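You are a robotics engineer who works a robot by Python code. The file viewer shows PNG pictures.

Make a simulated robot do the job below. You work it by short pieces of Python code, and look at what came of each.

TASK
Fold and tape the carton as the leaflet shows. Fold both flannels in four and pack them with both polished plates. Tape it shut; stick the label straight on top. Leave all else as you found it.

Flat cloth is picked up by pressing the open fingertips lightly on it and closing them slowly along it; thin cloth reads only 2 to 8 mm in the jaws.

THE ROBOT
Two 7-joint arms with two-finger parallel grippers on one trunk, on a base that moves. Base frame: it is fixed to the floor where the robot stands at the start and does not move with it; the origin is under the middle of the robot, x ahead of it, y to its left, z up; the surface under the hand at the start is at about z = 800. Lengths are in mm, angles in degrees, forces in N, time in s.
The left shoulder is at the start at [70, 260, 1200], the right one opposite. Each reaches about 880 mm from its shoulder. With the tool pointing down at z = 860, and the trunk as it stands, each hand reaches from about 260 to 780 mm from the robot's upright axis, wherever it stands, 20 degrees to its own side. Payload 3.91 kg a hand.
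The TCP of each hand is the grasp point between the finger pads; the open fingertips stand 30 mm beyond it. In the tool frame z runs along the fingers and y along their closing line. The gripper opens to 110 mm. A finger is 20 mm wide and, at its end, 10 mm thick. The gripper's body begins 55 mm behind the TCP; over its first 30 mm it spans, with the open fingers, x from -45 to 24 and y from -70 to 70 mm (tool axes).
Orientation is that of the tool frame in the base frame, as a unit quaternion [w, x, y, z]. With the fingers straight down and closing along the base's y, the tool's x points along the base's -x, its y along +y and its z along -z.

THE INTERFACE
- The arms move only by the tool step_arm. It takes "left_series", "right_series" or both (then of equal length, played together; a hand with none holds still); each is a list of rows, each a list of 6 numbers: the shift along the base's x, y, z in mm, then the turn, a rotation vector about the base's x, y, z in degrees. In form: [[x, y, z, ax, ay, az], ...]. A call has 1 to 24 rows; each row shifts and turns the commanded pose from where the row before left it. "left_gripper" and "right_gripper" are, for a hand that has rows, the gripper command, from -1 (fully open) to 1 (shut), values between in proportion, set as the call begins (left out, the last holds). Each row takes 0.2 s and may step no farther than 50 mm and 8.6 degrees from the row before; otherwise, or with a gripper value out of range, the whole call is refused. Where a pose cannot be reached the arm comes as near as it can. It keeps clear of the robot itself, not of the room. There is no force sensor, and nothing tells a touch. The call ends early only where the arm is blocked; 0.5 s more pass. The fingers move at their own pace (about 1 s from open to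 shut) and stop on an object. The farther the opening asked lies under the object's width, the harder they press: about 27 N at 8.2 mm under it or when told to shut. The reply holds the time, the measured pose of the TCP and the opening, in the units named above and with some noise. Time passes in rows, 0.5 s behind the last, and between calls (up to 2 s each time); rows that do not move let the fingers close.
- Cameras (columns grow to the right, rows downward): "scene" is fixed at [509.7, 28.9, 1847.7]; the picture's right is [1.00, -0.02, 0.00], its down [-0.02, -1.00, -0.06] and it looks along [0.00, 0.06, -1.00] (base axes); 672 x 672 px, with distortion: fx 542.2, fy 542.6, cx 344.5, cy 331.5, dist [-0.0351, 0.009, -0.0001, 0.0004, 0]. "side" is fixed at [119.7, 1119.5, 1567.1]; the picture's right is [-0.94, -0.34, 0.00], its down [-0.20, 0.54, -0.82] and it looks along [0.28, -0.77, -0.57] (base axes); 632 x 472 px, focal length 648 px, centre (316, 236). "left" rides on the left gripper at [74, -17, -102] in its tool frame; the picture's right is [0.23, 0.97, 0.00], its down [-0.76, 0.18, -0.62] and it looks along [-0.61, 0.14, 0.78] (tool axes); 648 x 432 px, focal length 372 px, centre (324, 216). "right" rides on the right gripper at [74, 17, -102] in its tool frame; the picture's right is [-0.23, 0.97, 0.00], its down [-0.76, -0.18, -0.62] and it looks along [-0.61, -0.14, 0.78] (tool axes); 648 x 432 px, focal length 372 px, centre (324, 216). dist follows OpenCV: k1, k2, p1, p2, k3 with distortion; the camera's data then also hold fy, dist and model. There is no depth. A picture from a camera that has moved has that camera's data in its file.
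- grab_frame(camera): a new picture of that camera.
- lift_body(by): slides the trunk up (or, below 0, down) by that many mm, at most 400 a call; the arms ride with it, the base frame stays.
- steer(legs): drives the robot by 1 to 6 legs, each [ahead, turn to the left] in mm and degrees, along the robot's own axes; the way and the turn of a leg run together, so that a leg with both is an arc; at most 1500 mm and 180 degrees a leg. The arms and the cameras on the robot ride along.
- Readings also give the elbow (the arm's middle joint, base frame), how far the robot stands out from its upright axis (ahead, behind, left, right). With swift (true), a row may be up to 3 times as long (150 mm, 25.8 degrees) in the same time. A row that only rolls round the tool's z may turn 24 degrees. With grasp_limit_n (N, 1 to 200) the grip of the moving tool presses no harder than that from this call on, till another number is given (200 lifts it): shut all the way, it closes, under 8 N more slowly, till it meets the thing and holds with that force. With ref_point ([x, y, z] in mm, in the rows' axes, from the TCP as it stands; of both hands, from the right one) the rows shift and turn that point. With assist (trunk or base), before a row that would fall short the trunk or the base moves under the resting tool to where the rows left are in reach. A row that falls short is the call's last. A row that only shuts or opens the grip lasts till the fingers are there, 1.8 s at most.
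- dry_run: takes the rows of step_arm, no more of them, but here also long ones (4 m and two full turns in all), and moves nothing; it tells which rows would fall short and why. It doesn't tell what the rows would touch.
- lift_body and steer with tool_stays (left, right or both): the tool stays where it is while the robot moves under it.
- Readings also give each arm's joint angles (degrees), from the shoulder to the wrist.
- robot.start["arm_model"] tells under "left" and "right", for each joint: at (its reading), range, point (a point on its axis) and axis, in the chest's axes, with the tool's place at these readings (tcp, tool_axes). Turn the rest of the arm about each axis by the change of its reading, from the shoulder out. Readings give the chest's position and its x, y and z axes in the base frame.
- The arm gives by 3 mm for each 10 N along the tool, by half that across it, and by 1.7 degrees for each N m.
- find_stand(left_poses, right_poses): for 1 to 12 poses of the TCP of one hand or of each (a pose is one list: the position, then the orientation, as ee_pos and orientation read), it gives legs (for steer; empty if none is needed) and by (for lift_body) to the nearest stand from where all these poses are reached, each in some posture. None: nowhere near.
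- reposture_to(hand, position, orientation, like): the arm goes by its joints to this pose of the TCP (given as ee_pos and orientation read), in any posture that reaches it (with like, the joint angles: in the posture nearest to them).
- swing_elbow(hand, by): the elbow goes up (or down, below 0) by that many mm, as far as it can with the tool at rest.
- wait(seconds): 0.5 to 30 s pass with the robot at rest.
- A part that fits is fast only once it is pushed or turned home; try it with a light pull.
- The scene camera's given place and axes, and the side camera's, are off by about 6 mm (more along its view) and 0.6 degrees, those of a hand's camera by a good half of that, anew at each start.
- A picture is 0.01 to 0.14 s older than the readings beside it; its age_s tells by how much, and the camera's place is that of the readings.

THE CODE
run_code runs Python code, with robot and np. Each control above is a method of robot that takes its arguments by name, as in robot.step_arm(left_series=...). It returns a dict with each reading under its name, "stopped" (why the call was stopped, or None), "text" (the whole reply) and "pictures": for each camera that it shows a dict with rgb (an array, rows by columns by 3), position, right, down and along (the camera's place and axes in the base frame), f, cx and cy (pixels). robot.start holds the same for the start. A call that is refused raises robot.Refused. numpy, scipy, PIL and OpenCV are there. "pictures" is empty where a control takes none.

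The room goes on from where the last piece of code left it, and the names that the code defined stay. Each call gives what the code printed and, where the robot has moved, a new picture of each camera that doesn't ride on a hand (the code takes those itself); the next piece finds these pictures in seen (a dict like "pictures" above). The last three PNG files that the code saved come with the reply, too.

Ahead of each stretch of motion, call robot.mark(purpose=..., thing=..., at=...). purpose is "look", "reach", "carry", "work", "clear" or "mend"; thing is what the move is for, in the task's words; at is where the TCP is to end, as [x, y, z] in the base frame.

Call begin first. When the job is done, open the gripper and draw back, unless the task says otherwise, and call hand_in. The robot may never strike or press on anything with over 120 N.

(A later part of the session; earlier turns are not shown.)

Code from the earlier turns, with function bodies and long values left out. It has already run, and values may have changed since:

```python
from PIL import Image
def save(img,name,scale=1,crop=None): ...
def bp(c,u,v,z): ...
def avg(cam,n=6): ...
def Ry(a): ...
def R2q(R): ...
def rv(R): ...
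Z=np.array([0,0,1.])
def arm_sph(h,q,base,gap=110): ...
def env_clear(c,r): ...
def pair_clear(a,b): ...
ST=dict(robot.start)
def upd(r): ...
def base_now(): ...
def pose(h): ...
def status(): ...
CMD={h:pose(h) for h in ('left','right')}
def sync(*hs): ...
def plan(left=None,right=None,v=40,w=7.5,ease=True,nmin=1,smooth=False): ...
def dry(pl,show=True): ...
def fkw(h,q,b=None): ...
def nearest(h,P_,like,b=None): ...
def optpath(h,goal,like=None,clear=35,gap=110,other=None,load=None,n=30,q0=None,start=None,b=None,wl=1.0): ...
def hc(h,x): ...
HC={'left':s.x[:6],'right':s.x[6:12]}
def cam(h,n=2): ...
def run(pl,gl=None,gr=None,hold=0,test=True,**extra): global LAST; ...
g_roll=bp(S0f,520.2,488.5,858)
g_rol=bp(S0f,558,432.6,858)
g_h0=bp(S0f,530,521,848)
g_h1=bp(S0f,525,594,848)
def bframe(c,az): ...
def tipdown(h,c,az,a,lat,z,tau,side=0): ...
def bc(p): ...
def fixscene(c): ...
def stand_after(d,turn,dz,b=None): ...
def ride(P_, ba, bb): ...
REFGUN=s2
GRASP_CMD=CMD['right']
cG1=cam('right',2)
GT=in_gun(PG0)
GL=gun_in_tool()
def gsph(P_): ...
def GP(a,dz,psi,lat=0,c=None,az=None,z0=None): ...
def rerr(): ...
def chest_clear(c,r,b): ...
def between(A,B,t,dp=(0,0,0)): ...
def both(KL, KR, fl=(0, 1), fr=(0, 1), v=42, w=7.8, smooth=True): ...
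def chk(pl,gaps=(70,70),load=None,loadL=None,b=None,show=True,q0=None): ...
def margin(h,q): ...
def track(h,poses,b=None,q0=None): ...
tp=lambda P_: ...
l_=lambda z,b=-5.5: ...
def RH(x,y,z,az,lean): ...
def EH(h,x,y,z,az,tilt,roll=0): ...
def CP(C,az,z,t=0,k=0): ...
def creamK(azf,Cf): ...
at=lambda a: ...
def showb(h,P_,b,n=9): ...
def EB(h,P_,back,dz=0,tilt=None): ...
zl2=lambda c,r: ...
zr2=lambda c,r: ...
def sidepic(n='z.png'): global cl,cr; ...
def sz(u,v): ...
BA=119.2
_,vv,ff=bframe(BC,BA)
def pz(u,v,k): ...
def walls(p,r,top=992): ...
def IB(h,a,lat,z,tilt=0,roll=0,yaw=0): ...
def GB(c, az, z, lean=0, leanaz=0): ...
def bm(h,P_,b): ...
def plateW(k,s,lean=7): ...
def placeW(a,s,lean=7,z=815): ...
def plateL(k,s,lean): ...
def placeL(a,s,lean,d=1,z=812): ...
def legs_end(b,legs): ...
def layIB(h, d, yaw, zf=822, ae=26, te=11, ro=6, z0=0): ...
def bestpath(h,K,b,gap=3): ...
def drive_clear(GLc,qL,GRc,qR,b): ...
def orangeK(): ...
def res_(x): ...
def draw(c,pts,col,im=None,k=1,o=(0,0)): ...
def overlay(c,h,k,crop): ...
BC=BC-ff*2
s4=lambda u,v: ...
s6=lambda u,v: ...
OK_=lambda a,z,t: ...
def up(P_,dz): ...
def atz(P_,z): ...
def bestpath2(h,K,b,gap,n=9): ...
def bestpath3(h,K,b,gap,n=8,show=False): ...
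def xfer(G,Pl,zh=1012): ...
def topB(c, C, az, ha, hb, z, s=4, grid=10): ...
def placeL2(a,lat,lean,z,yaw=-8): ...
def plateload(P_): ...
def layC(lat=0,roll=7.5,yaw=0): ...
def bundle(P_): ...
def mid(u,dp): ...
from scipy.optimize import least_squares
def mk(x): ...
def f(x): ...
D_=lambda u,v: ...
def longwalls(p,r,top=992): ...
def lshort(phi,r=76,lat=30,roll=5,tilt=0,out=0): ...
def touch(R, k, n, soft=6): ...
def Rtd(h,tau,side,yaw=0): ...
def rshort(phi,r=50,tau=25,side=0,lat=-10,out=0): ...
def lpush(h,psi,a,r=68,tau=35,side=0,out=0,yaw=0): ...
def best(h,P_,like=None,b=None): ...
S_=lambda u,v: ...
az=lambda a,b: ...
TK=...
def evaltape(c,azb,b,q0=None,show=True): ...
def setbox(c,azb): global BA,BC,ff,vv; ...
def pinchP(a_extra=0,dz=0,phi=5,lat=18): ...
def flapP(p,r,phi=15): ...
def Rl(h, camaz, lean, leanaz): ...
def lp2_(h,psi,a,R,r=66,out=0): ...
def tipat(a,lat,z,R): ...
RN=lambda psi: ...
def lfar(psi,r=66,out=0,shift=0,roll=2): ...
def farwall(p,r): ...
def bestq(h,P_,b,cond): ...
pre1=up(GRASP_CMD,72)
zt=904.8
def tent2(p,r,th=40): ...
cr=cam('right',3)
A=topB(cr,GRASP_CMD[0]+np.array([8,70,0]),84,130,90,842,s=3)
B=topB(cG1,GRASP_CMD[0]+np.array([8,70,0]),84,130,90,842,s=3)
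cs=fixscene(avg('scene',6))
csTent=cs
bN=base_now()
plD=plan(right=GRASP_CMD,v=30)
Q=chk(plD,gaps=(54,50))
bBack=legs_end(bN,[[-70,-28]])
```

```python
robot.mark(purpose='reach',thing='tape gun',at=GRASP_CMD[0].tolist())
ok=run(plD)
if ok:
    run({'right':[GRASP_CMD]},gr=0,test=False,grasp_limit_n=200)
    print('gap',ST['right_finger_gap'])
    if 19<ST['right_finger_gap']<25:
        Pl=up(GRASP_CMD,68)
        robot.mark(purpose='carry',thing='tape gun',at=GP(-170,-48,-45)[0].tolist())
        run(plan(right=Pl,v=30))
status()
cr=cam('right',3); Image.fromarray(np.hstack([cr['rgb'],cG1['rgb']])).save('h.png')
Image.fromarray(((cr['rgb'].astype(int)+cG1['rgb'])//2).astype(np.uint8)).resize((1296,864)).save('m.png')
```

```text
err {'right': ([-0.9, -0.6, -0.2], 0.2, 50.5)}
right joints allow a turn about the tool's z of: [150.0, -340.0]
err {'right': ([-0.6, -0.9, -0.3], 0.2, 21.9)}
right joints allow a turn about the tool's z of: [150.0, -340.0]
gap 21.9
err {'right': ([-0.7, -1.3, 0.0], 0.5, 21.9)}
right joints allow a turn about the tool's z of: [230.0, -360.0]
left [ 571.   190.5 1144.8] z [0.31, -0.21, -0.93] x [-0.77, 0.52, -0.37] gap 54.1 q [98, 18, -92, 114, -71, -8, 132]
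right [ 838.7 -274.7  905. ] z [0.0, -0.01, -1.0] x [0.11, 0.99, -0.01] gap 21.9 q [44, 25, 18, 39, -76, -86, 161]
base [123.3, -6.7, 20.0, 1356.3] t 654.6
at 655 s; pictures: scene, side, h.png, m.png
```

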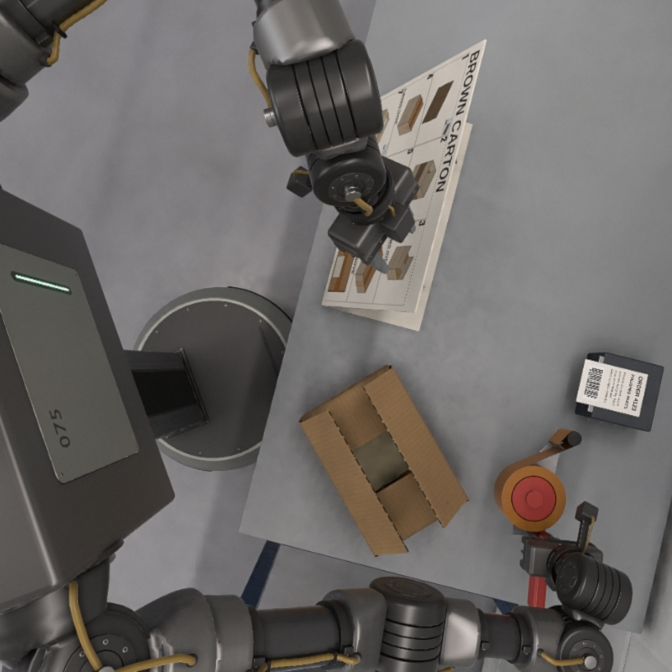

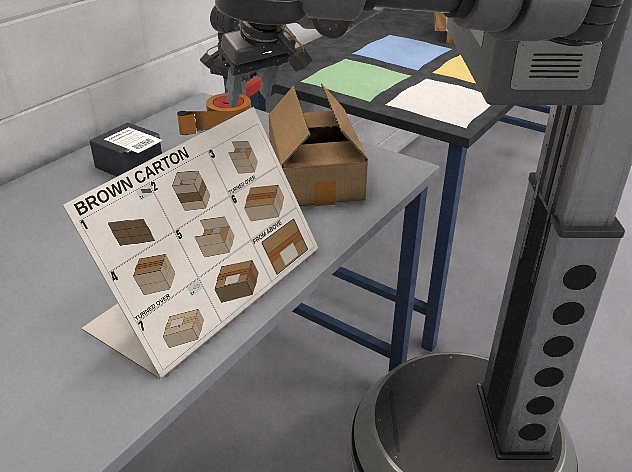

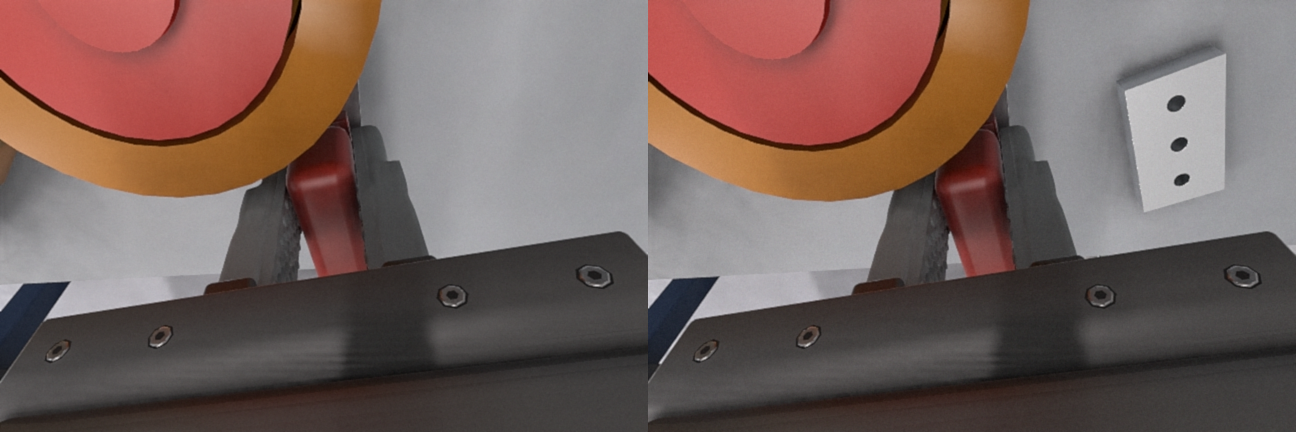

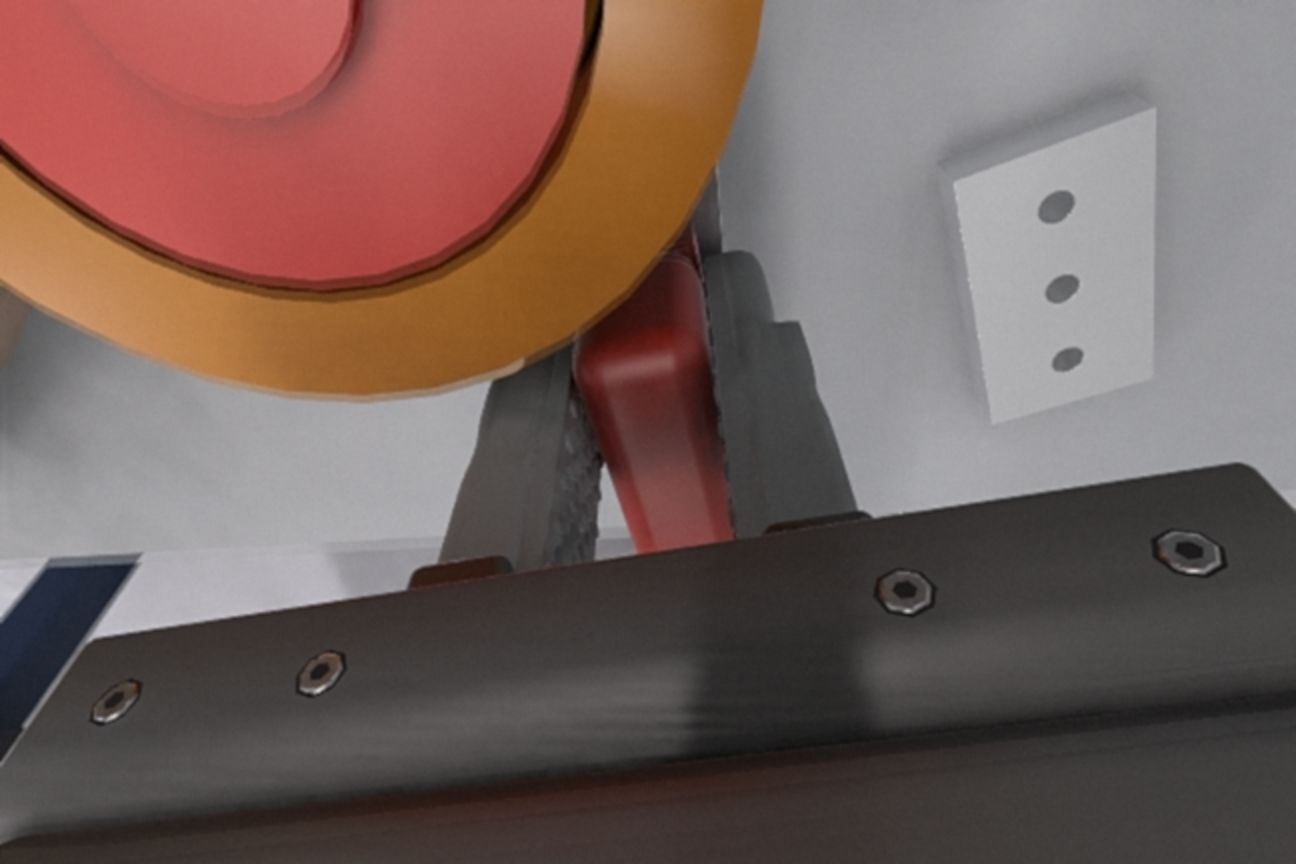

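```python
GT0=(GT[0].copy(),GT[1].copy()); GT=(GT[0]+np.array([-0.9,0,0]),GT[1])
GRASP2=(np.array([838.8,-274.3,836.7]),GRASP_CMD[1]); bGun=base_now()
r=upd(robot.steer(legs=[[-70,-28]])); sync('left','right'); status()
cl=cam('left',4); cs=fixscene(avg('scene',4))
save(cl,'l.png',2); Image.fromarray(topB(cl,BC,BA,170,130,903,s=3)).save('t.png')
```

```text
left [ 541.8  -51.3 1145. ] z [0.17, -0.33, -0.93] x [-0.43, 0.82, -0.37] gap 54.1 q [98, 18, -92, 114, -71, -8, 132]
right [ 560.4 -587.4  904.8] z [-0.0, 0.0, -1.0] x [0.56, 0.83, 0.0] gap 21.9 q [45, 25, 18, 39, -75, -86, 161]
base [53.5, -15.7, -8.0, 1356.3] t 656.8
at 657 s; pictures: scene, side, l.png, t.png
```

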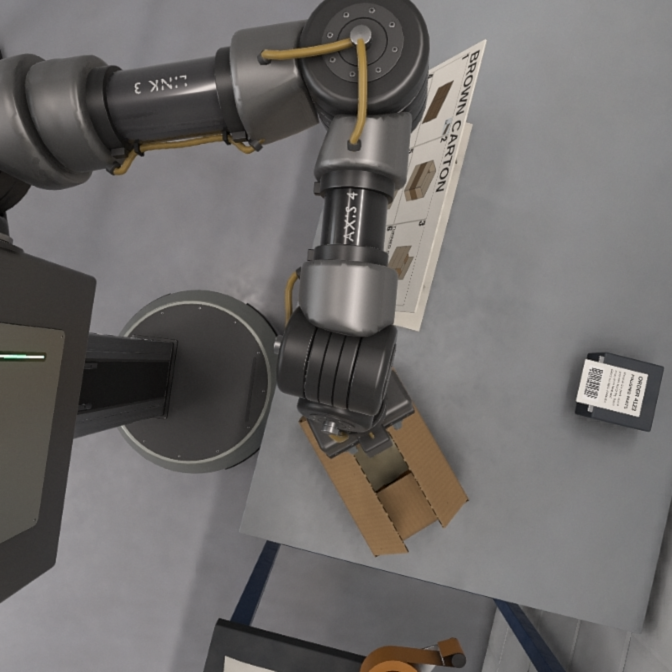

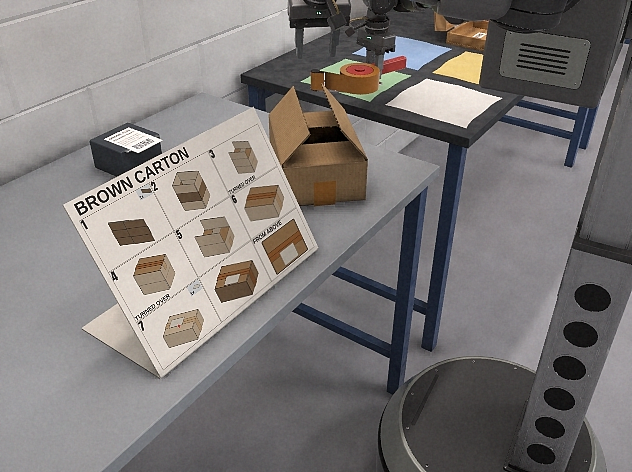

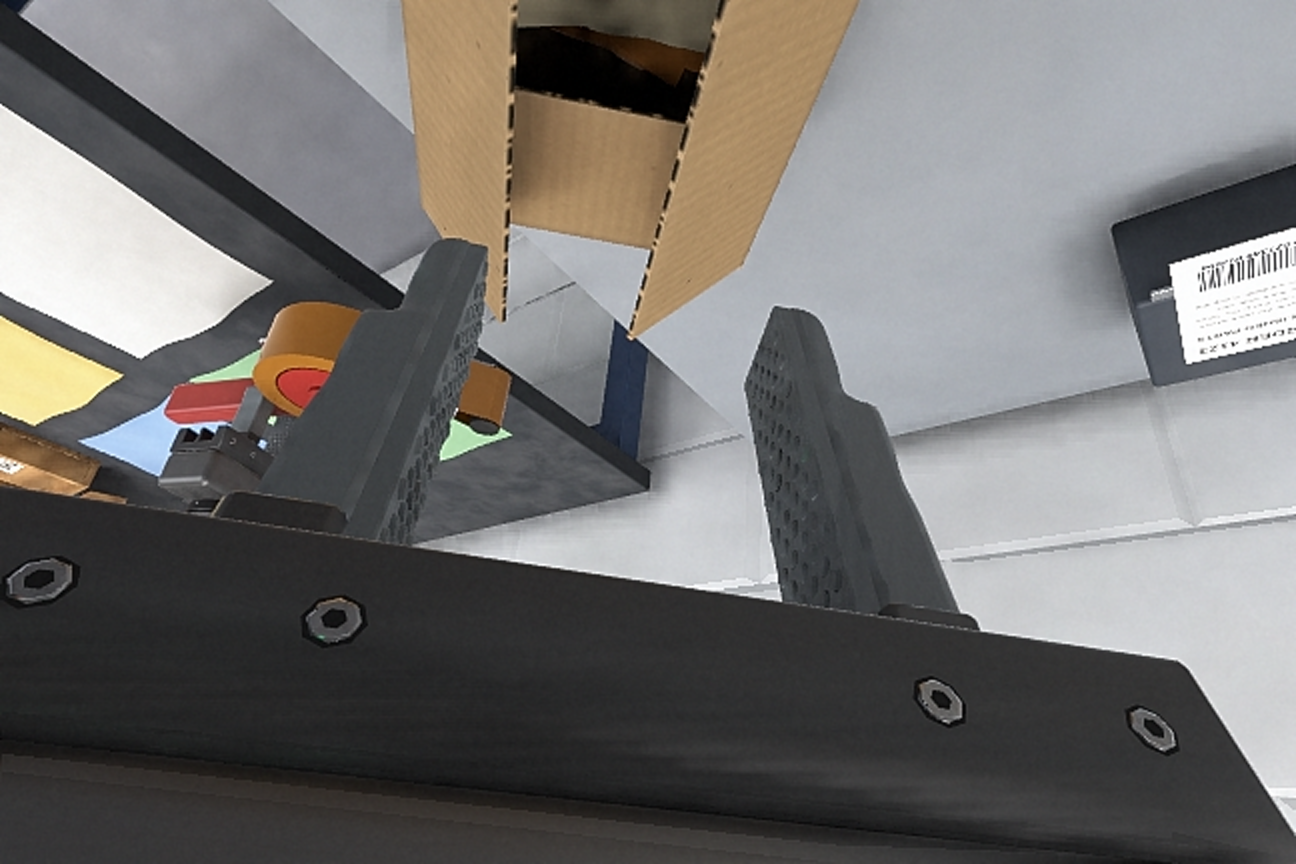

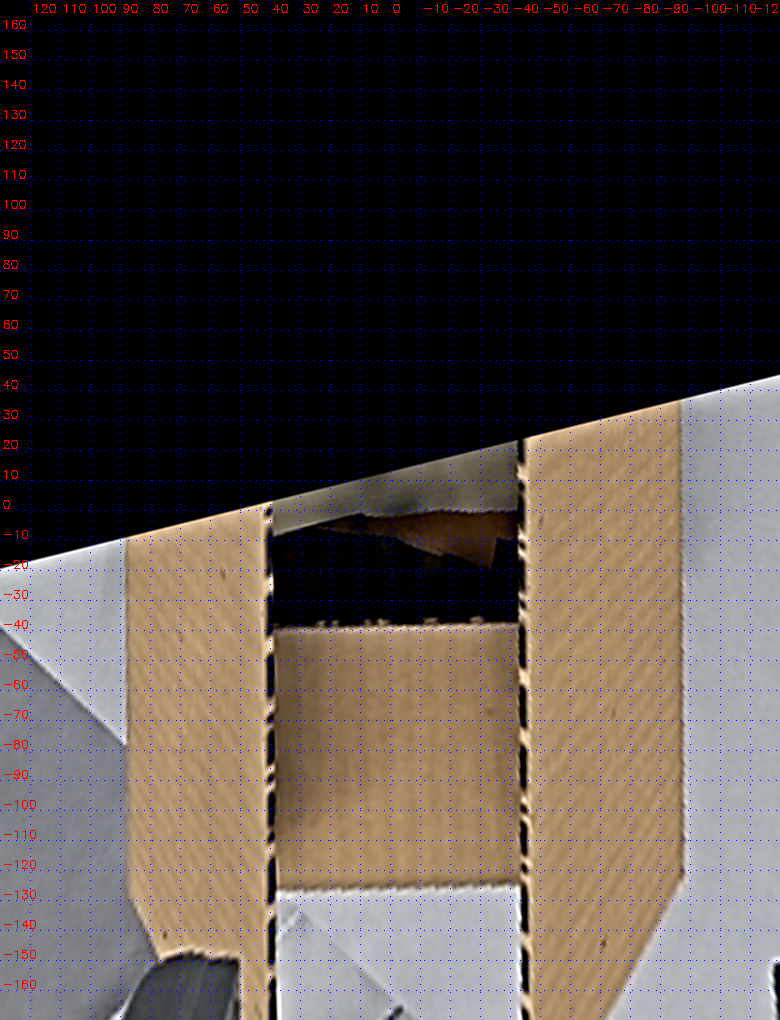

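```python
print(bc(np.array(cl['position'])))
for z in (965,970,975):
    print(z,[bc(bp(cl,u/2,v/2,z)).round(1).tolist() for u,v in [(514,20),(504,318),(720,15),(633,335)]])
print([bc(bp(cl,u/2,v/2,904)).round(1).tolist() for u,v in [(402,5),(422,208),(857,5),(744,264)]])
S_=lambda u,v:(csTent,u,v)
# scene picture (taken with the carton in full view), flap tips
def unT(px_,py_): # pixel of the earlier t.png -> base point on z=903 (frame used then)
    c_,v_,f_=bframe(np.array([583.,-130.]),118.1); return c_+v_*(170-py_/3)-f_*(130-px_/3)+Z*903
o=np.array(csTent['position'])
for nm,(a_,b_) in {'near+':(243,142),'near-':(250,963),'far+':(458,127),'far-':(464,946)}.items():
    p=unT(a_,b_); print(nm,bc(o+(p-o)*(970-o[2])/(903-o[2])).round(1))
```

```text
[ 194.4    4.2 1209.4]
965 [[34.3, -31.4, 965.0], [-132.9, -29.9, 965.0], [53.0, 36.1, 965.0], [-126.6, 39.3, 965.0]]
970 [[37.6, -30.7, 970.0], [-126.2, -29.2, 970.0], [55.9, 35.5, 970.0], [-120.1, 38.6, 970.0]]
975 [[40.9, -29.9, 975.0], [-119.5, -28.5, 975.0], [58.8, 34.8, 975.0], [-113.5, 37.8, 975.0]]
[[-10.9, -87.6, 904.0], [-128.1, -86.8, 904.0], [35.1, 96.4, 904.0], [-120.5, 98.4, 904.0]]
near+ [125.9 -29.5 970. ]
near- [-128.1  -29.5  970. ]
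far+ [129.9  37.1 970. ]
far- [-123.4   36.7  970. ]
at 657 s; pictures: none, as the robot has not moved
```

```python
setbox((BC+3.8*ff+0.7*vv)[:2],118.6); print(BC)
bN=base_now()
m,Qt=evaltape(BC[:2],BA,bN)
Ps=GP(-170,-48,-45)
KR=optpath('right',Ps,like=Qt[0],gap=22,load=GL,n=16,clear=35)
HA=tipdown('left',BC,BA,95,0,zt-3,25)
KL=[tipdown('left',BC,BA,92,0,1020,24),tipdown('left',BC,BA,95,0,985,25),HA]
plS=both(KL,KR,fl=(0.25,1),fr=(0,1),v=40,w=7.8)
Q=chk(plS,gaps=(80,22),load=gsph); dry(plS)
print(margin('right',Q['right']).round()); print([round(p[2]+30*R[2,2]) for p,R in plS['left']])
TP=[GP(*k) for k in TK]
Q2,E=track('right',TP,bN,Q['right'][-1]); print(margin('right',Q2).round(),E.round(),Q2[-4].round())
sel=[plS['right'][i] for i in np.linspace(2,len(plS['right'])-1,9).round().astype(int)]+[TP[i] for i in (1,3,6,8,10,12,13,14,16,17,18,19,20,21,22)]
dry({'right':sel});
```

```text
[ 573.6 -133.2    0. ]
118.6 margin 14 [ 44.  33. -80.  43.  30.  33. 120.] [  17.   -9. -110.   67.   68.  -12.  -54.] gun table [33, 33, 65, 88, 94, 98, 101, 102, 102, 102, 101, 101, 101, 101, 101, 100, 96, 76, 51, 31, 29, 30, 30] leaflet [92, 84, 68, 49, 40, 52, 58, 34] arm table 61 91
n 19 {'Ltent': (-29, 17), 'Rtable2': (50, 3), 'loadrtable': (33, 18), 'loadrtable2': (38, 4), 'loadrtent': (25, 18)} {'left': (13, [72, 21, -104, 106, -49, -33, 109]), 'right': (10, [35, 25, -20, 42, -34, 32, 62])}
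every row is in reach
[10. 14. 18. 22. 26. 30. 34. 37. 40. 43. 44. 46. 47. 48. 48. 45. 43. 41. 40.]
[1117, 1117, 1117, 1117, 1117, 1107, 1090, 1074, 1058, 1042, 1025, 1009, 992, 975, 959, 942, 925, 909, 902]
[40. 47. 48. 49. 50. 50. 50. 49. 40. 33. 28. 25. 23. 16.  3. -0.  2.  1.  4.  2.  2.  3.  4.] [0. 0. 0. 0. 0. 0. 0. 0. 0. 0. 0. 0. 0. 0. 0. 0. 0. 0. 0. 0. 0. 0. 0.] [ -3.  -8. -71.  75.  35.  10. -80.]
right hand would fall short: row 21 (row 21: the arm would meet the robot's body; short by 24.0 mm and 3.0 degrees; another posture of the arm reaches the last pose; with assist the robot looks for a place from which the rows are in reach)
at 657 s; pictures: scene, side
```

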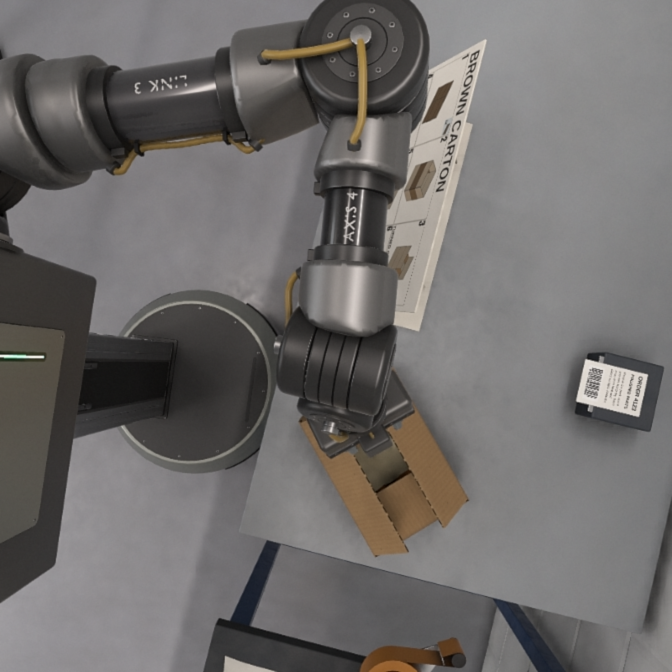

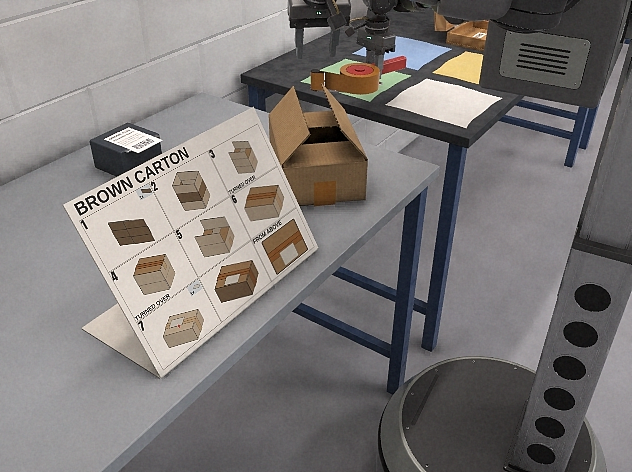

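```python
q0=np.array(ST['right_joint angles'],float)
for key in [(-170,-48,-45),(-200,-20,-45),(-215,10,-45)]:
    Pk=GP(*key)
    for like in ([44,33,-80,43,30,33,120],[41,34,-62,50,12,33,104]):
        q1=nearest('right',Pk,np.array(like,float),bN); o=[]
        for u in np.linspace(0,1,13):
            q=q0+(q1-q0)*u; P_=fkw('right',q,bN); g=gsph(P_); e=env_clear(*g); s=arm_sph('right',q,bN,22); e2=env_clear(*s)
            o.append((round(min(e['table'],e['table2'],e2['table'],e2['table2'])),round(tent2(*g))))
        print(key,q1.round(),o)
        Q2,E=track('right',TP,bN,q1); print('     ',margin('right',Q2).round().min(),Q2[-4].round(),round(min(chest_clear(*[x[:28] for x in arm_sph('right',q,bN,22)],bN) for q in Q2)))
print(np.array([fkw('right',q0+(q1-q0)*u,bN)[0] for u in np.linspace(0,1,7)]).round())
```

```text
(-170, -48, -45) [ 44.  33. -80.  43.  31.  33. 120.] [(49, 164), (40, 165), (31, 173), (24, 186), (22, 201), (24, 212), (32, 210), (47, 191), (59, 165), (50, 133), (43, 96), (38, 60), (33, 25)]
      14.0 [  17.   -9. -110.   67.   68.  -12.  -54.] 90
(-170, -48, -45) [ 40.  33. -62.  47.  13.  36. 104.] [(49, 164), (40, 162), (32, 165), (27, 173), (25, 181), (28, 185), (37, 173), (53, 154), (50, 132), (43, 106), (37, 79), (34, 51), (33, 25)]
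      12.0 [ 11.  -8. -98.  70.  59.  -3. -62.] 88
(-200, -20, -45) [ 48.  34. -80.  41.  29.  35. 122.] [(49, 164), (42, 166), (36, 176), (32, 191), (32, 208), (37, 222), (48, 224), (59, 208), (75, 184), (79, 153), (74, 120), (68, 86), (61, 55)]
      13.0 [  17.   -9. -110.   67.   68.  -12.  -54.] 90
(-200, -20, -45) [ 43.  34. -61.  46.   9.  37. 104.] [(49, 164), (42, 163), (37, 167), (35, 176), (35, 186), (40, 190), (51, 180), (66, 164), (74, 145), (70, 123), (66, 100), (63, 77), (61, 55)]
      12.0 [ 10.  -8. -96.  70.  58.  -2. -63.] 87
(-215, 10, -45) [ 51.  37. -82.  45.  27.  33. 124.] [(49, 164), (46, 170), (44, 184), (45, 201), (50, 221), (57, 236), (66, 237), (77, 222), (91, 199), (109, 168), (107, 133), (101, 100), (92, 70)]
      13.0 [  18.   -9. -111.   67.   69.  -12.  -54.] 90
(-215, 10, -45) [ 46.  37. -64.  48.  10.  35. 108.] [(49, 164), (46, 167), (44, 175), (46, 187), (50, 200), (59, 207), (70, 198), (81, 183), (93, 163), (101, 140), (99, 116), (95, 92), (92, 70)]
      13.0 [ 11.  -8. -98.  70.  60.  -4. -61.] 88
[[ 560. -588.  905.]
 [ 620. -586.  906.]
 [ 680. -590.  916.]
 [ 732. -587.  939.]
 [ 767. -566.  970.]
 [ 773. -522. 1000.]
 [ 742. -462. 1017.]]
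at 657 s; pictures: none, as the robot has not moved
```

```python
Pk=GP(-215,10,-45); q1=nearest('right',Pk,np.array([51,37,-82,45,27,33,124.]),bN)
robot.mark(purpose='carry',thing='tape gun',at=Ps[0].tolist())
try:
    r=upd(robot.reposture_to(hand='right',position=Pk[0].tolist(),orientation=list(map(float,R2q(Pk[1]))),like=q1.tolist())); print(r['text'][-400:]); CMD['right']=Pk
except robot.Refused as e: print('refused',e)
status(); rerr()
```

```text
.103, 0.699, 0.424]
right_finger_gap: 21.9
right_joint angles: [48.8, 37.7, -75.2, 46.8, 21.3, 34.2, 118.1]
right_elbow: [300.0, -521.0, 1154.0]
trunk travel left (down, up): [-866.0, 74.0]
robot x, y, heading: [56.3, -16.3, -7.9]
stands out: [780.0, 280.0, 400.0, 540.0]
chest position: [54.8, -14.6, 1357.1]
chest axes: [[0.9904, -0.1384, -0.0008], [0.1384, 0.9904, 0.0003], [0.0008, -0.0004, 1.0]]
left [ 543.   -50.1 1144.8] z [0.17, -0.33, -0.93] x [-0.43, 0.82, -0.37] gap 54.1 q [97, 18, -92, 114, -71, -8, 132]
right [ 741.9 -462.7 1017.2] z [0.88, 0.48, 0.0] x [-0.34, 0.62, -0.7] gap 21.9 q [49, 38, -75, 47, 21, 34, 118]
base [54.8, -14.6, -8.0, 1357.1] t 661.8
roller [-216.4    0.3  914.5] d(a,lat,z) [-1.4  0.3 -0.3] rot(vv,ff,z) [-0.2 -0.2 -0.1] gap 21.9
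at 662 s; pictures: scene, side
```

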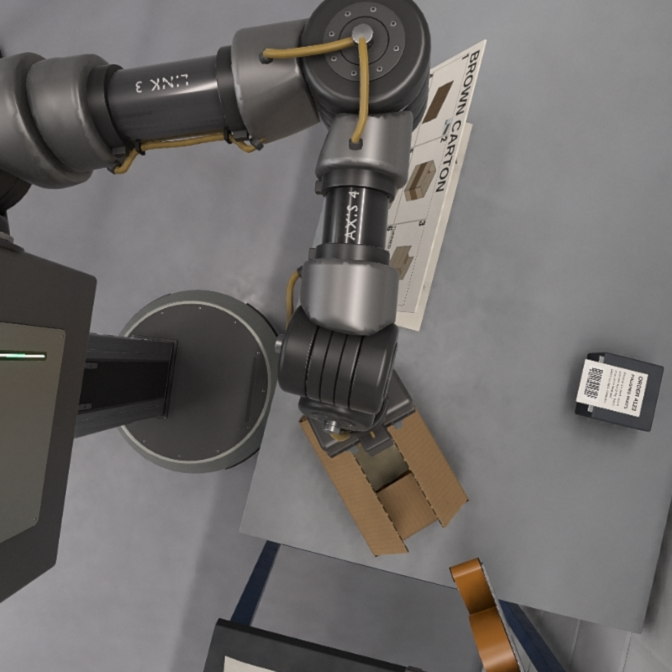

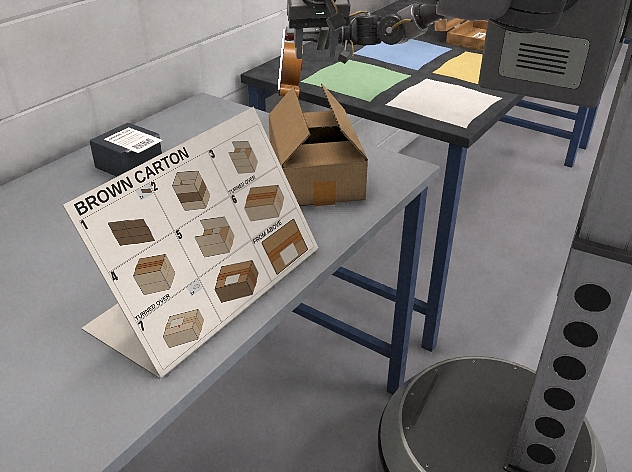

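```python
bN=base_now()
cs=fixscene(avg('scene',6)); Image.fromarray(topB(cs,BC-vv*170,BA,110,110,915,s=4)).save('t.png')
dry({'right':TP});
cr=cam('right',2); save(cr,'r.png',1.5)
```

```text
every row is in reach
at 662 s; pictures: scene, side, t.png, r.png
```

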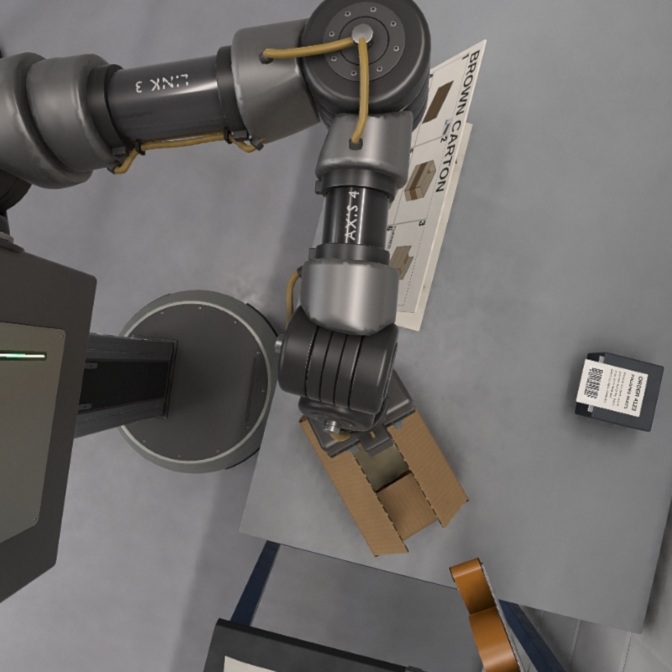

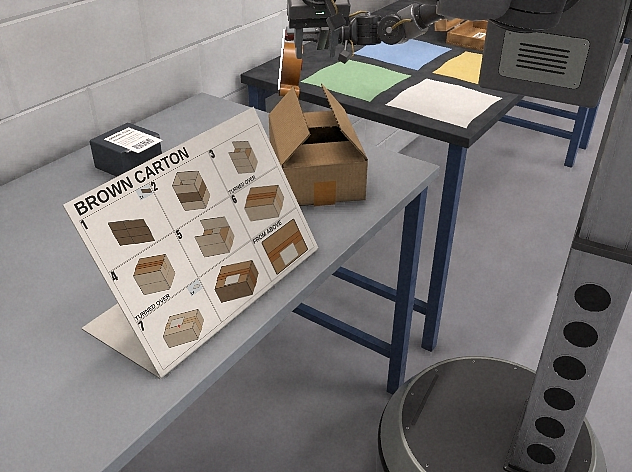

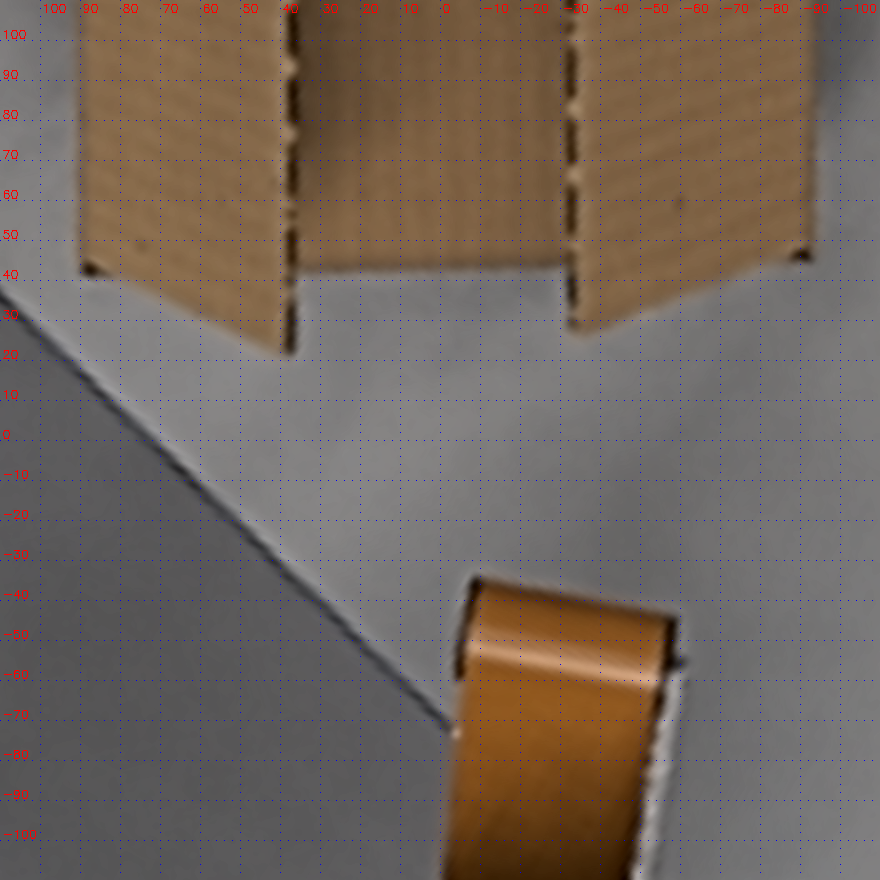

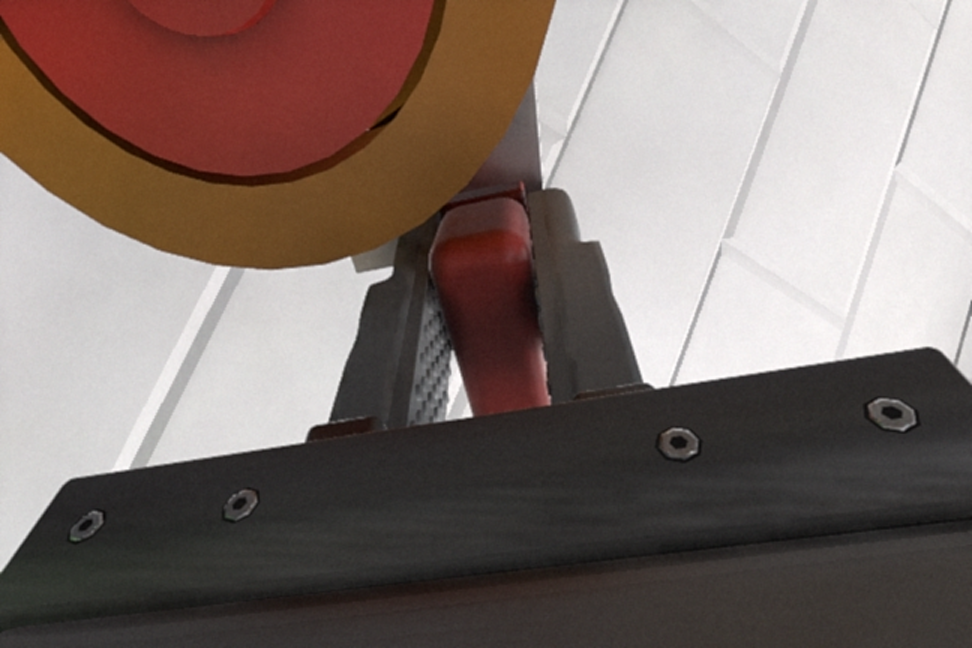

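```python
cr=cam('right',6); cG2=cr
Image.fromarray(np.hstack([cG1['rgb'],cr['rgb']])[:300]).resize((1944,450),Image.BICUBIC).save('h.png')
save(cG1,'a.png',3,crop=(0,0,420,290)); save(cr,'b.png',3,crop=(0,0,420,290))
print(g_roll,g_rol,g_h0,g_h1); print(GL)
```

```text
[ 827.7 -200.4  858. ] [ 900.1 -101.6  858. ] [ 847.1 -261.6  848. ] [ 834.2 -391.9  848. ]
[[ 180.4   35.4    9.6   13. ]
 [ 180.4   35.4   27.6   13. ]
 [ 180.4   35.3   -8.4   13. ]
 [ 170.2   13.4    9.6    8. ]
 [ 170.2   13.5   29.6    8. ]
 [ 170.2   13.4  -10.4    8. ]
 [ 111.9  -25.2   -1.2   18. ]
 [ 111.9  -25.1   20.8   18. ]
 [ 104.8   -2.8   -1.3   18. ]
 [ 104.9   -2.7   20.7   18. ]
 [  86.    11.2   -1.3   18. ]
 [  86.    11.2   20.7   18. ]
 [  62.5   11.4   -1.3   18. ]
 [  62.5   11.4   20.7   18. ]
 [  43.4   -2.3   -1.3   18. ]
 [  43.4   -2.2   20.7   18. ]
 [  35.9  -24.6   -1.2   18. ]
 [  35.9  -24.5   20.8   18. ]
 [  43.   -47.    -1.2   18. ]
 [  43.   -46.9   20.8   18. ]
 [  61.9  -60.9   -1.1   18. ]
 [  61.9  -60.9   20.9   18. ]
 [  85.4  -61.1   -1.1   18. ]
 [  85.4  -61.    20.9   18. ]
 [ 104.5  -47.4   -1.2   18. ]
 [ 104.5  -47.4   20.8   18. ]
 [  73.9  -24.9  -12.2   16. ]
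 [ 130.2    5.8   29.7   12. ]
 [  30.1    0.5   24.7   14. ]
 [  -0.1  -28.2   33.8    8. ]
 [   0.1    0.7    9.7   17. ]
 [ -29.9    0.9    9.7   17. ]
 [ -59.9    1.1    9.7   17. ]
 [ -89.9    1.4    9.7   17. ]
 [-104.9    1.5    9.7   17. ]]
at 662 s; pictures: h.png, a.png, b.png
```

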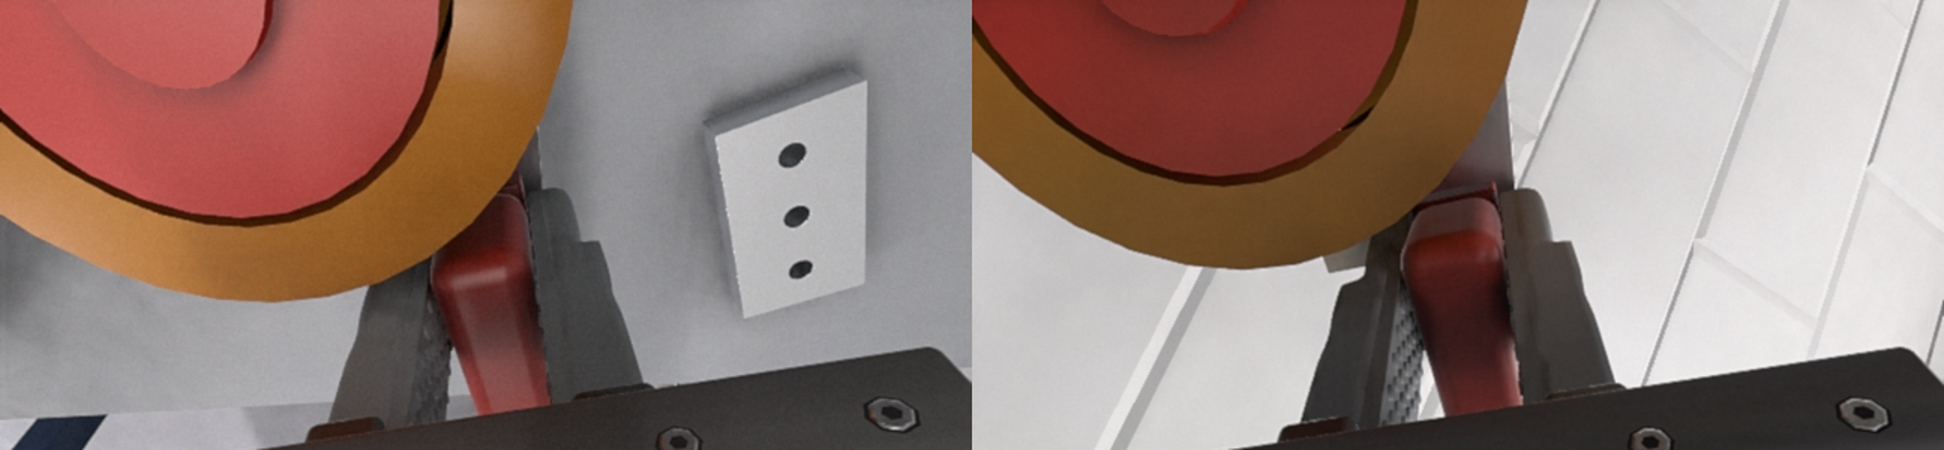

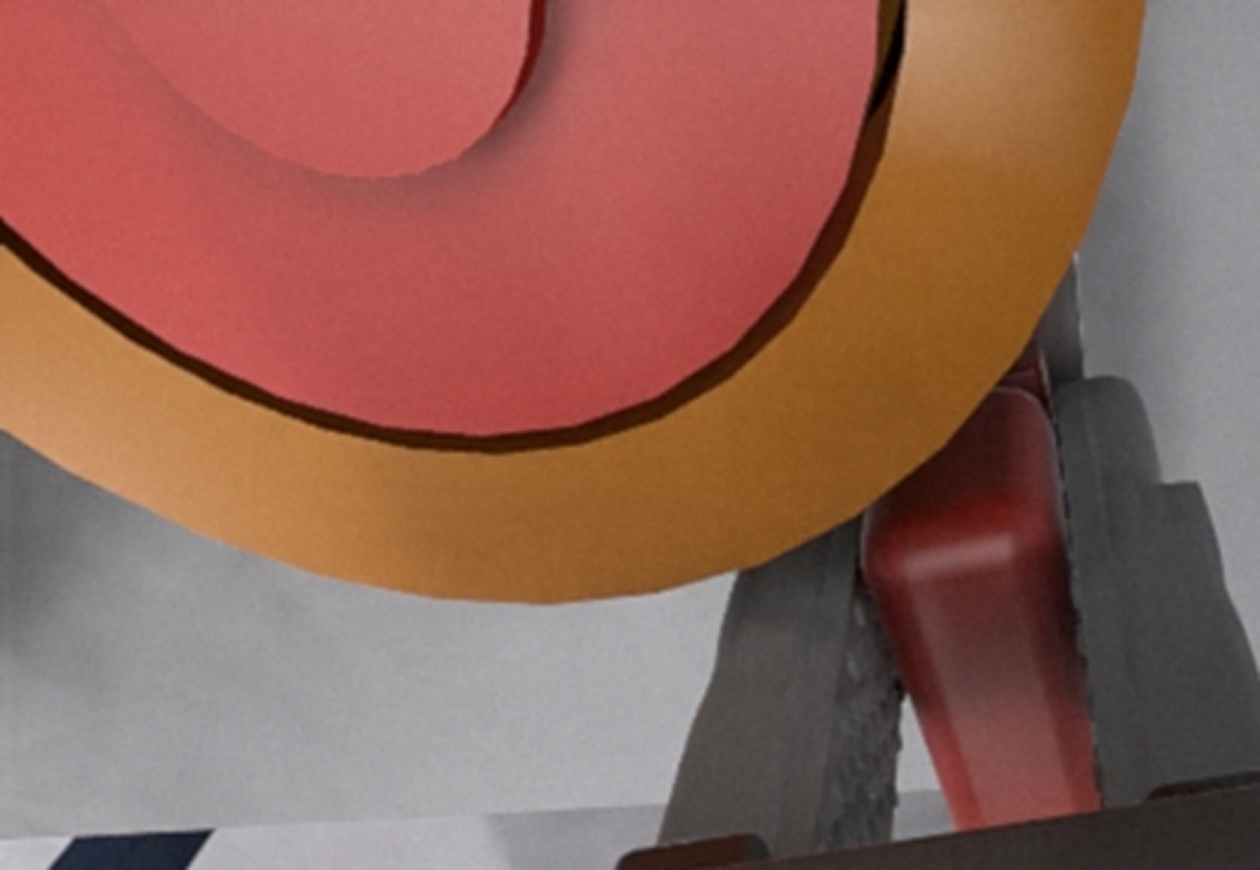

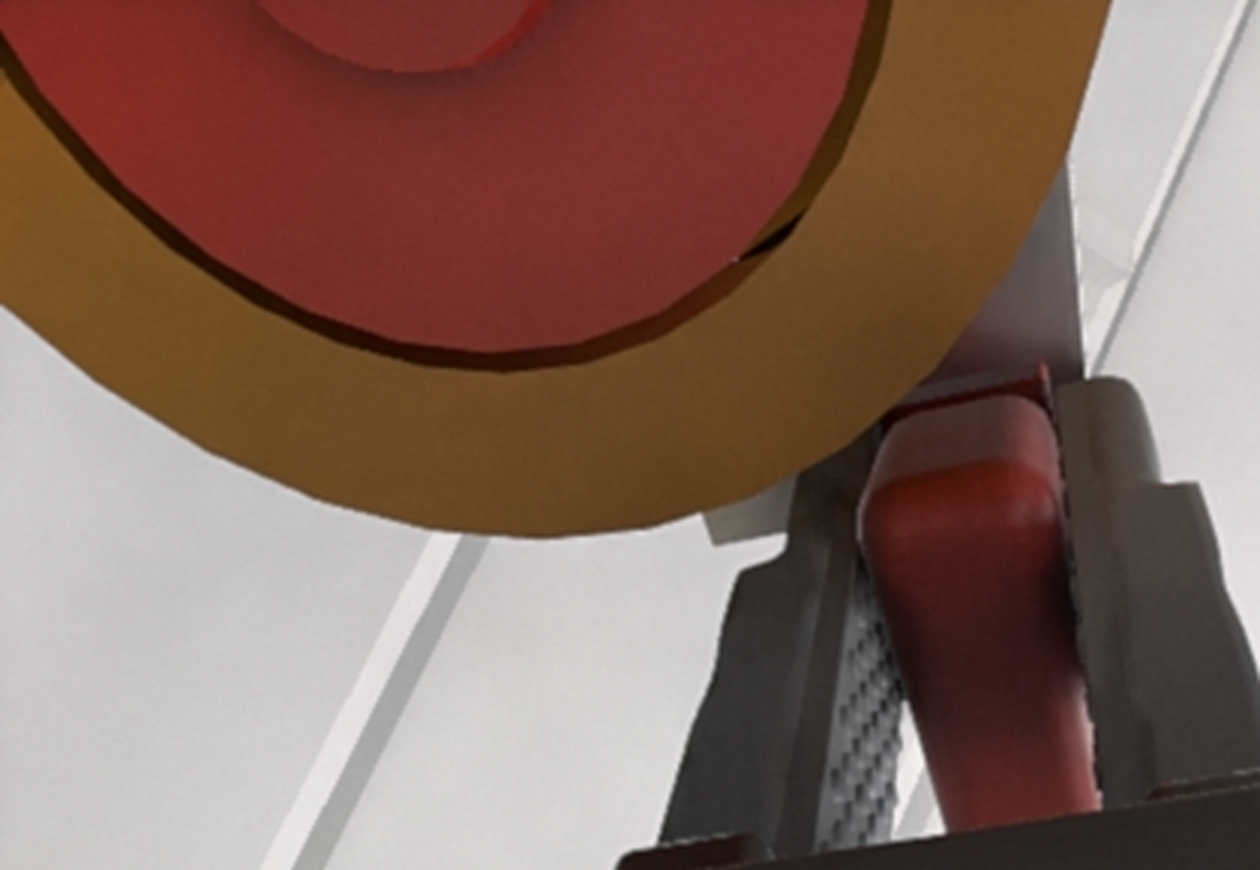

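```python
kc=hc('right',HC['right']); print({k:np.round(v,3) for k,v in kc.items() if k!='rgb'})
def tray(u,v):
    x=((u+.5)/3-.5-323.5)/cr['f']; y=((v+.5)/3-.5-215.5)/cr['f']; d=kc['along']+x*kc['right']+y*kc['down']; return np.array(kc['position'],float),d/np.linalg.norm(d)
A={'out':[(2,431),(70,470),(215,537),(315,574),(435,596),(550,603),(655,592),(760,563),(862,510),(945,444),(1020,360),(1080,252),(1122,115),(1143,10)],
   'in':[(2,245),(100,322),(210,385),(310,428),(400,446),(495,453),(580,441),(660,415),(730,378),(795,320),(848,240),(884,150),(905,40)],
   'red':[(2,217),(100,300),(200,362),(300,405),(400,429),(490,436),(575,424),(655,396),(735,345),(800,272),(843,190),(868,100),(878,10)],
   'hub':[(215,127),(300,168),(375,179),(450,162),(495,122),(520,70),(530,10)]}
B={'out':[(2,305),(100,384),(210,451),(320,498),(430,528),(540,538),(650,526),(750,496),(848,444),(935,370),(1005,280),(1065,160),(1108,10)],
   'in':[(2,70),(90,178),(180,260),(290,326),(390,360),(500,373),(590,362),(665,334),(735,291),(795,230),(845,150),(880,55)],
   'red':[(2,33),(90,148),(180,232),(290,305),(390,341),(490,352),(580,342),(660,313),(735,260),(795,190),(840,100),(865,10)],
   'hub':[(262,5),(320,48),(405,72),(470,64),(512,30),(528,2)]}
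def circ_res(pts,c,R_,rad):
    n=R_[:,2]; out=[]
    for u,v in pts:
        o,d=tray(u,v); p=o+d*((c-o)@n)/(d@n); out.append(np.linalg.norm(p-c)-rad)
    return np.array(out)
def fit(x,ret=False):
    cx,cy,cz,ri,rr,rh,zr,zh_,dl,tx,tz=x; res=[]
    Rb=Ry(-dl); 
    for S,R_,t in ((A,np.eye(3),np.zeros(3)),(B,Rb,np.array([tx,0,tz]))):
        for k,rad,dz in (('out',56.,0),('in',ri,0),('red',rr,zr),('hub',rh,zh_)):
            res.append(circ_res(S[k],R_@np.array([cx,cy,cz+dz])+t,R_,rad))
    res.append([(zr)*0.1,(cz+16)*0.1]); return np.concatenate(res)
s=least_squares(fit,[74,-25,-16,39,37,15,0,-3,10,0,0]); print(s.x.round(2),np.sqrt((s.fun**2).mean()).round(3))
dl,tx,tz=s.x[8:]; rol0=-GT0[0]; rol=Ry(-dl)@rol0+np.array([tx,0,tz]); print('roller in tool',rol)
p,R=pose('right'); print('roller now',bc(p+R@rol).round(1),'axle',np.round([(R@Ry(-dl))[:,2]@vv,(R@Ry(-dl))[:,2]@ff,(R@Ry(-dl))[2,2]],3))
```

```text
{'position': array([  73. ,   15.4, -101.9]), 'right': array([-0.2,  1. ,  0. ]), 'down': array([-0.8, -0.2, -0.6]), 'along': array([-0.6, -0.1,  0.8]), 'f': np.float64(372.3), 'cx': np.float64(323.5), 'cy': np.float64(215.5)}
[ 73.3 -29.  -12.7  39.3  37.3  14.4  -0.1  -4.5  10.1   2.5   1.8] 0.169
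roller in tool [178.1  36.7  42.8]
roller now [-217.8   33.5  917.7] axle [-0.1  1.   0.1]
at 662 s; pictures: none, as the robot has not moved
```

```python
Rb=Ry(-dl); GT=(-Rb.T@rol,Rb.T); GL0=GL.copy(); GL=np.c_[GL0[:,:3]@Rb.T+np.array([tx,0,tz]),GL0[:,3]]
print(GT[0]); rerr()
Ps=GP(-170,-48,-45); TP=[GP(*k) for k in TK]
Q2,E=track('right',TP,bN); print(margin('right',Q2).round(),E.round(),Q2[-4].round())
dry({'right':TP});
HA=tipdown('left',BC,BA,95,0,zt-3,25)
HB=tipdown('left',BC,BA,62,67,zt+3,3,38)
qA=track('left',[between(CMD['left'],HA,u) for u in np.linspace(.1,1,8)],bN)[0][-1]; qB=track('left',[between(HA,HB,u) for u in np.linspace(.1,1,8)],bN,qA)[0][-1]
print(qA.round(),qB.round(),margin('left',qB))
sA=arm_sph('left',qA,bN,56); sB=arm_sph('left',qB,bN,0)
print([(k[0],round(min(pair_clear(gsph(P_),sA),pair_clear(arm_sph('right',q,bN,22),sA))),round(min(pair_clear(gsph(P_),sB),pair_clear(arm_sph('right',q,bN,22),sB)))) for k,P_,q in zip(TK,TP,Q2)][9:])
print(env_clear(*sA),env_clear(*sB))
```

```text
[-182.9  -36.7  -11. ]
roller [-217.8   33.5  917.7] d(a,lat,z) [-1.4  0.3 -0.2] rot(vv,ff,z) [-0.2 -0.2 -0.1] gap 21.9
[43. 53. 61. 58. 57. 55. 50. 46. 36. 29. 24. 21. 20. 20.  9.  7.  7.  8.  7.  2. 11. 17. 25.] [0. 0. 0. 0. 0. 0. 0. 0. 0. 0. 0. 0. 0. 0. 0. 0. 0. 0. 0. 0. 0. 0. 0.] [  11.  -14. -104.   61.   73.  -11.  -60.]
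right hand would fall short: row 18, 19, 20, 21, 22 (row 18: the arm would meet the robot's body; short by 9.0 mm and 2.0 degrees; another posture of the arm reaches the last pose; with assist the robot looks for a place from which the rows are in reach)
[  71.   20. -104.  106.  -49.  -33.  109.] [  76.   -9. -136.   24.  -56.   70.   85.] 10.56084329548824
[(-80, 155, 122), (-40, 107, 83), (0, 78, 58), (50, 30, 28), (100, -23, 28), (126, -59, -11), (133.5, -52, 10), (138.5, -52, 44), (138.5, -40, 70), (138.5, -31, 79), (138.5, -9, 88), (170, -33, 96), (205, -30, 68), (245, -30, 31)]
{'table': np.float64(97.23784314288946), 'table2': np.float64(445.72647248532337), 'leaflet': np.float64(75.84153859876561)} {'table': np.float64(98.82448259698913), 'table2': np.float64(489.7007376127652), 'leaflet': np.float64(37.149661611282404)}
at 662 s; pictures: scene, side
```

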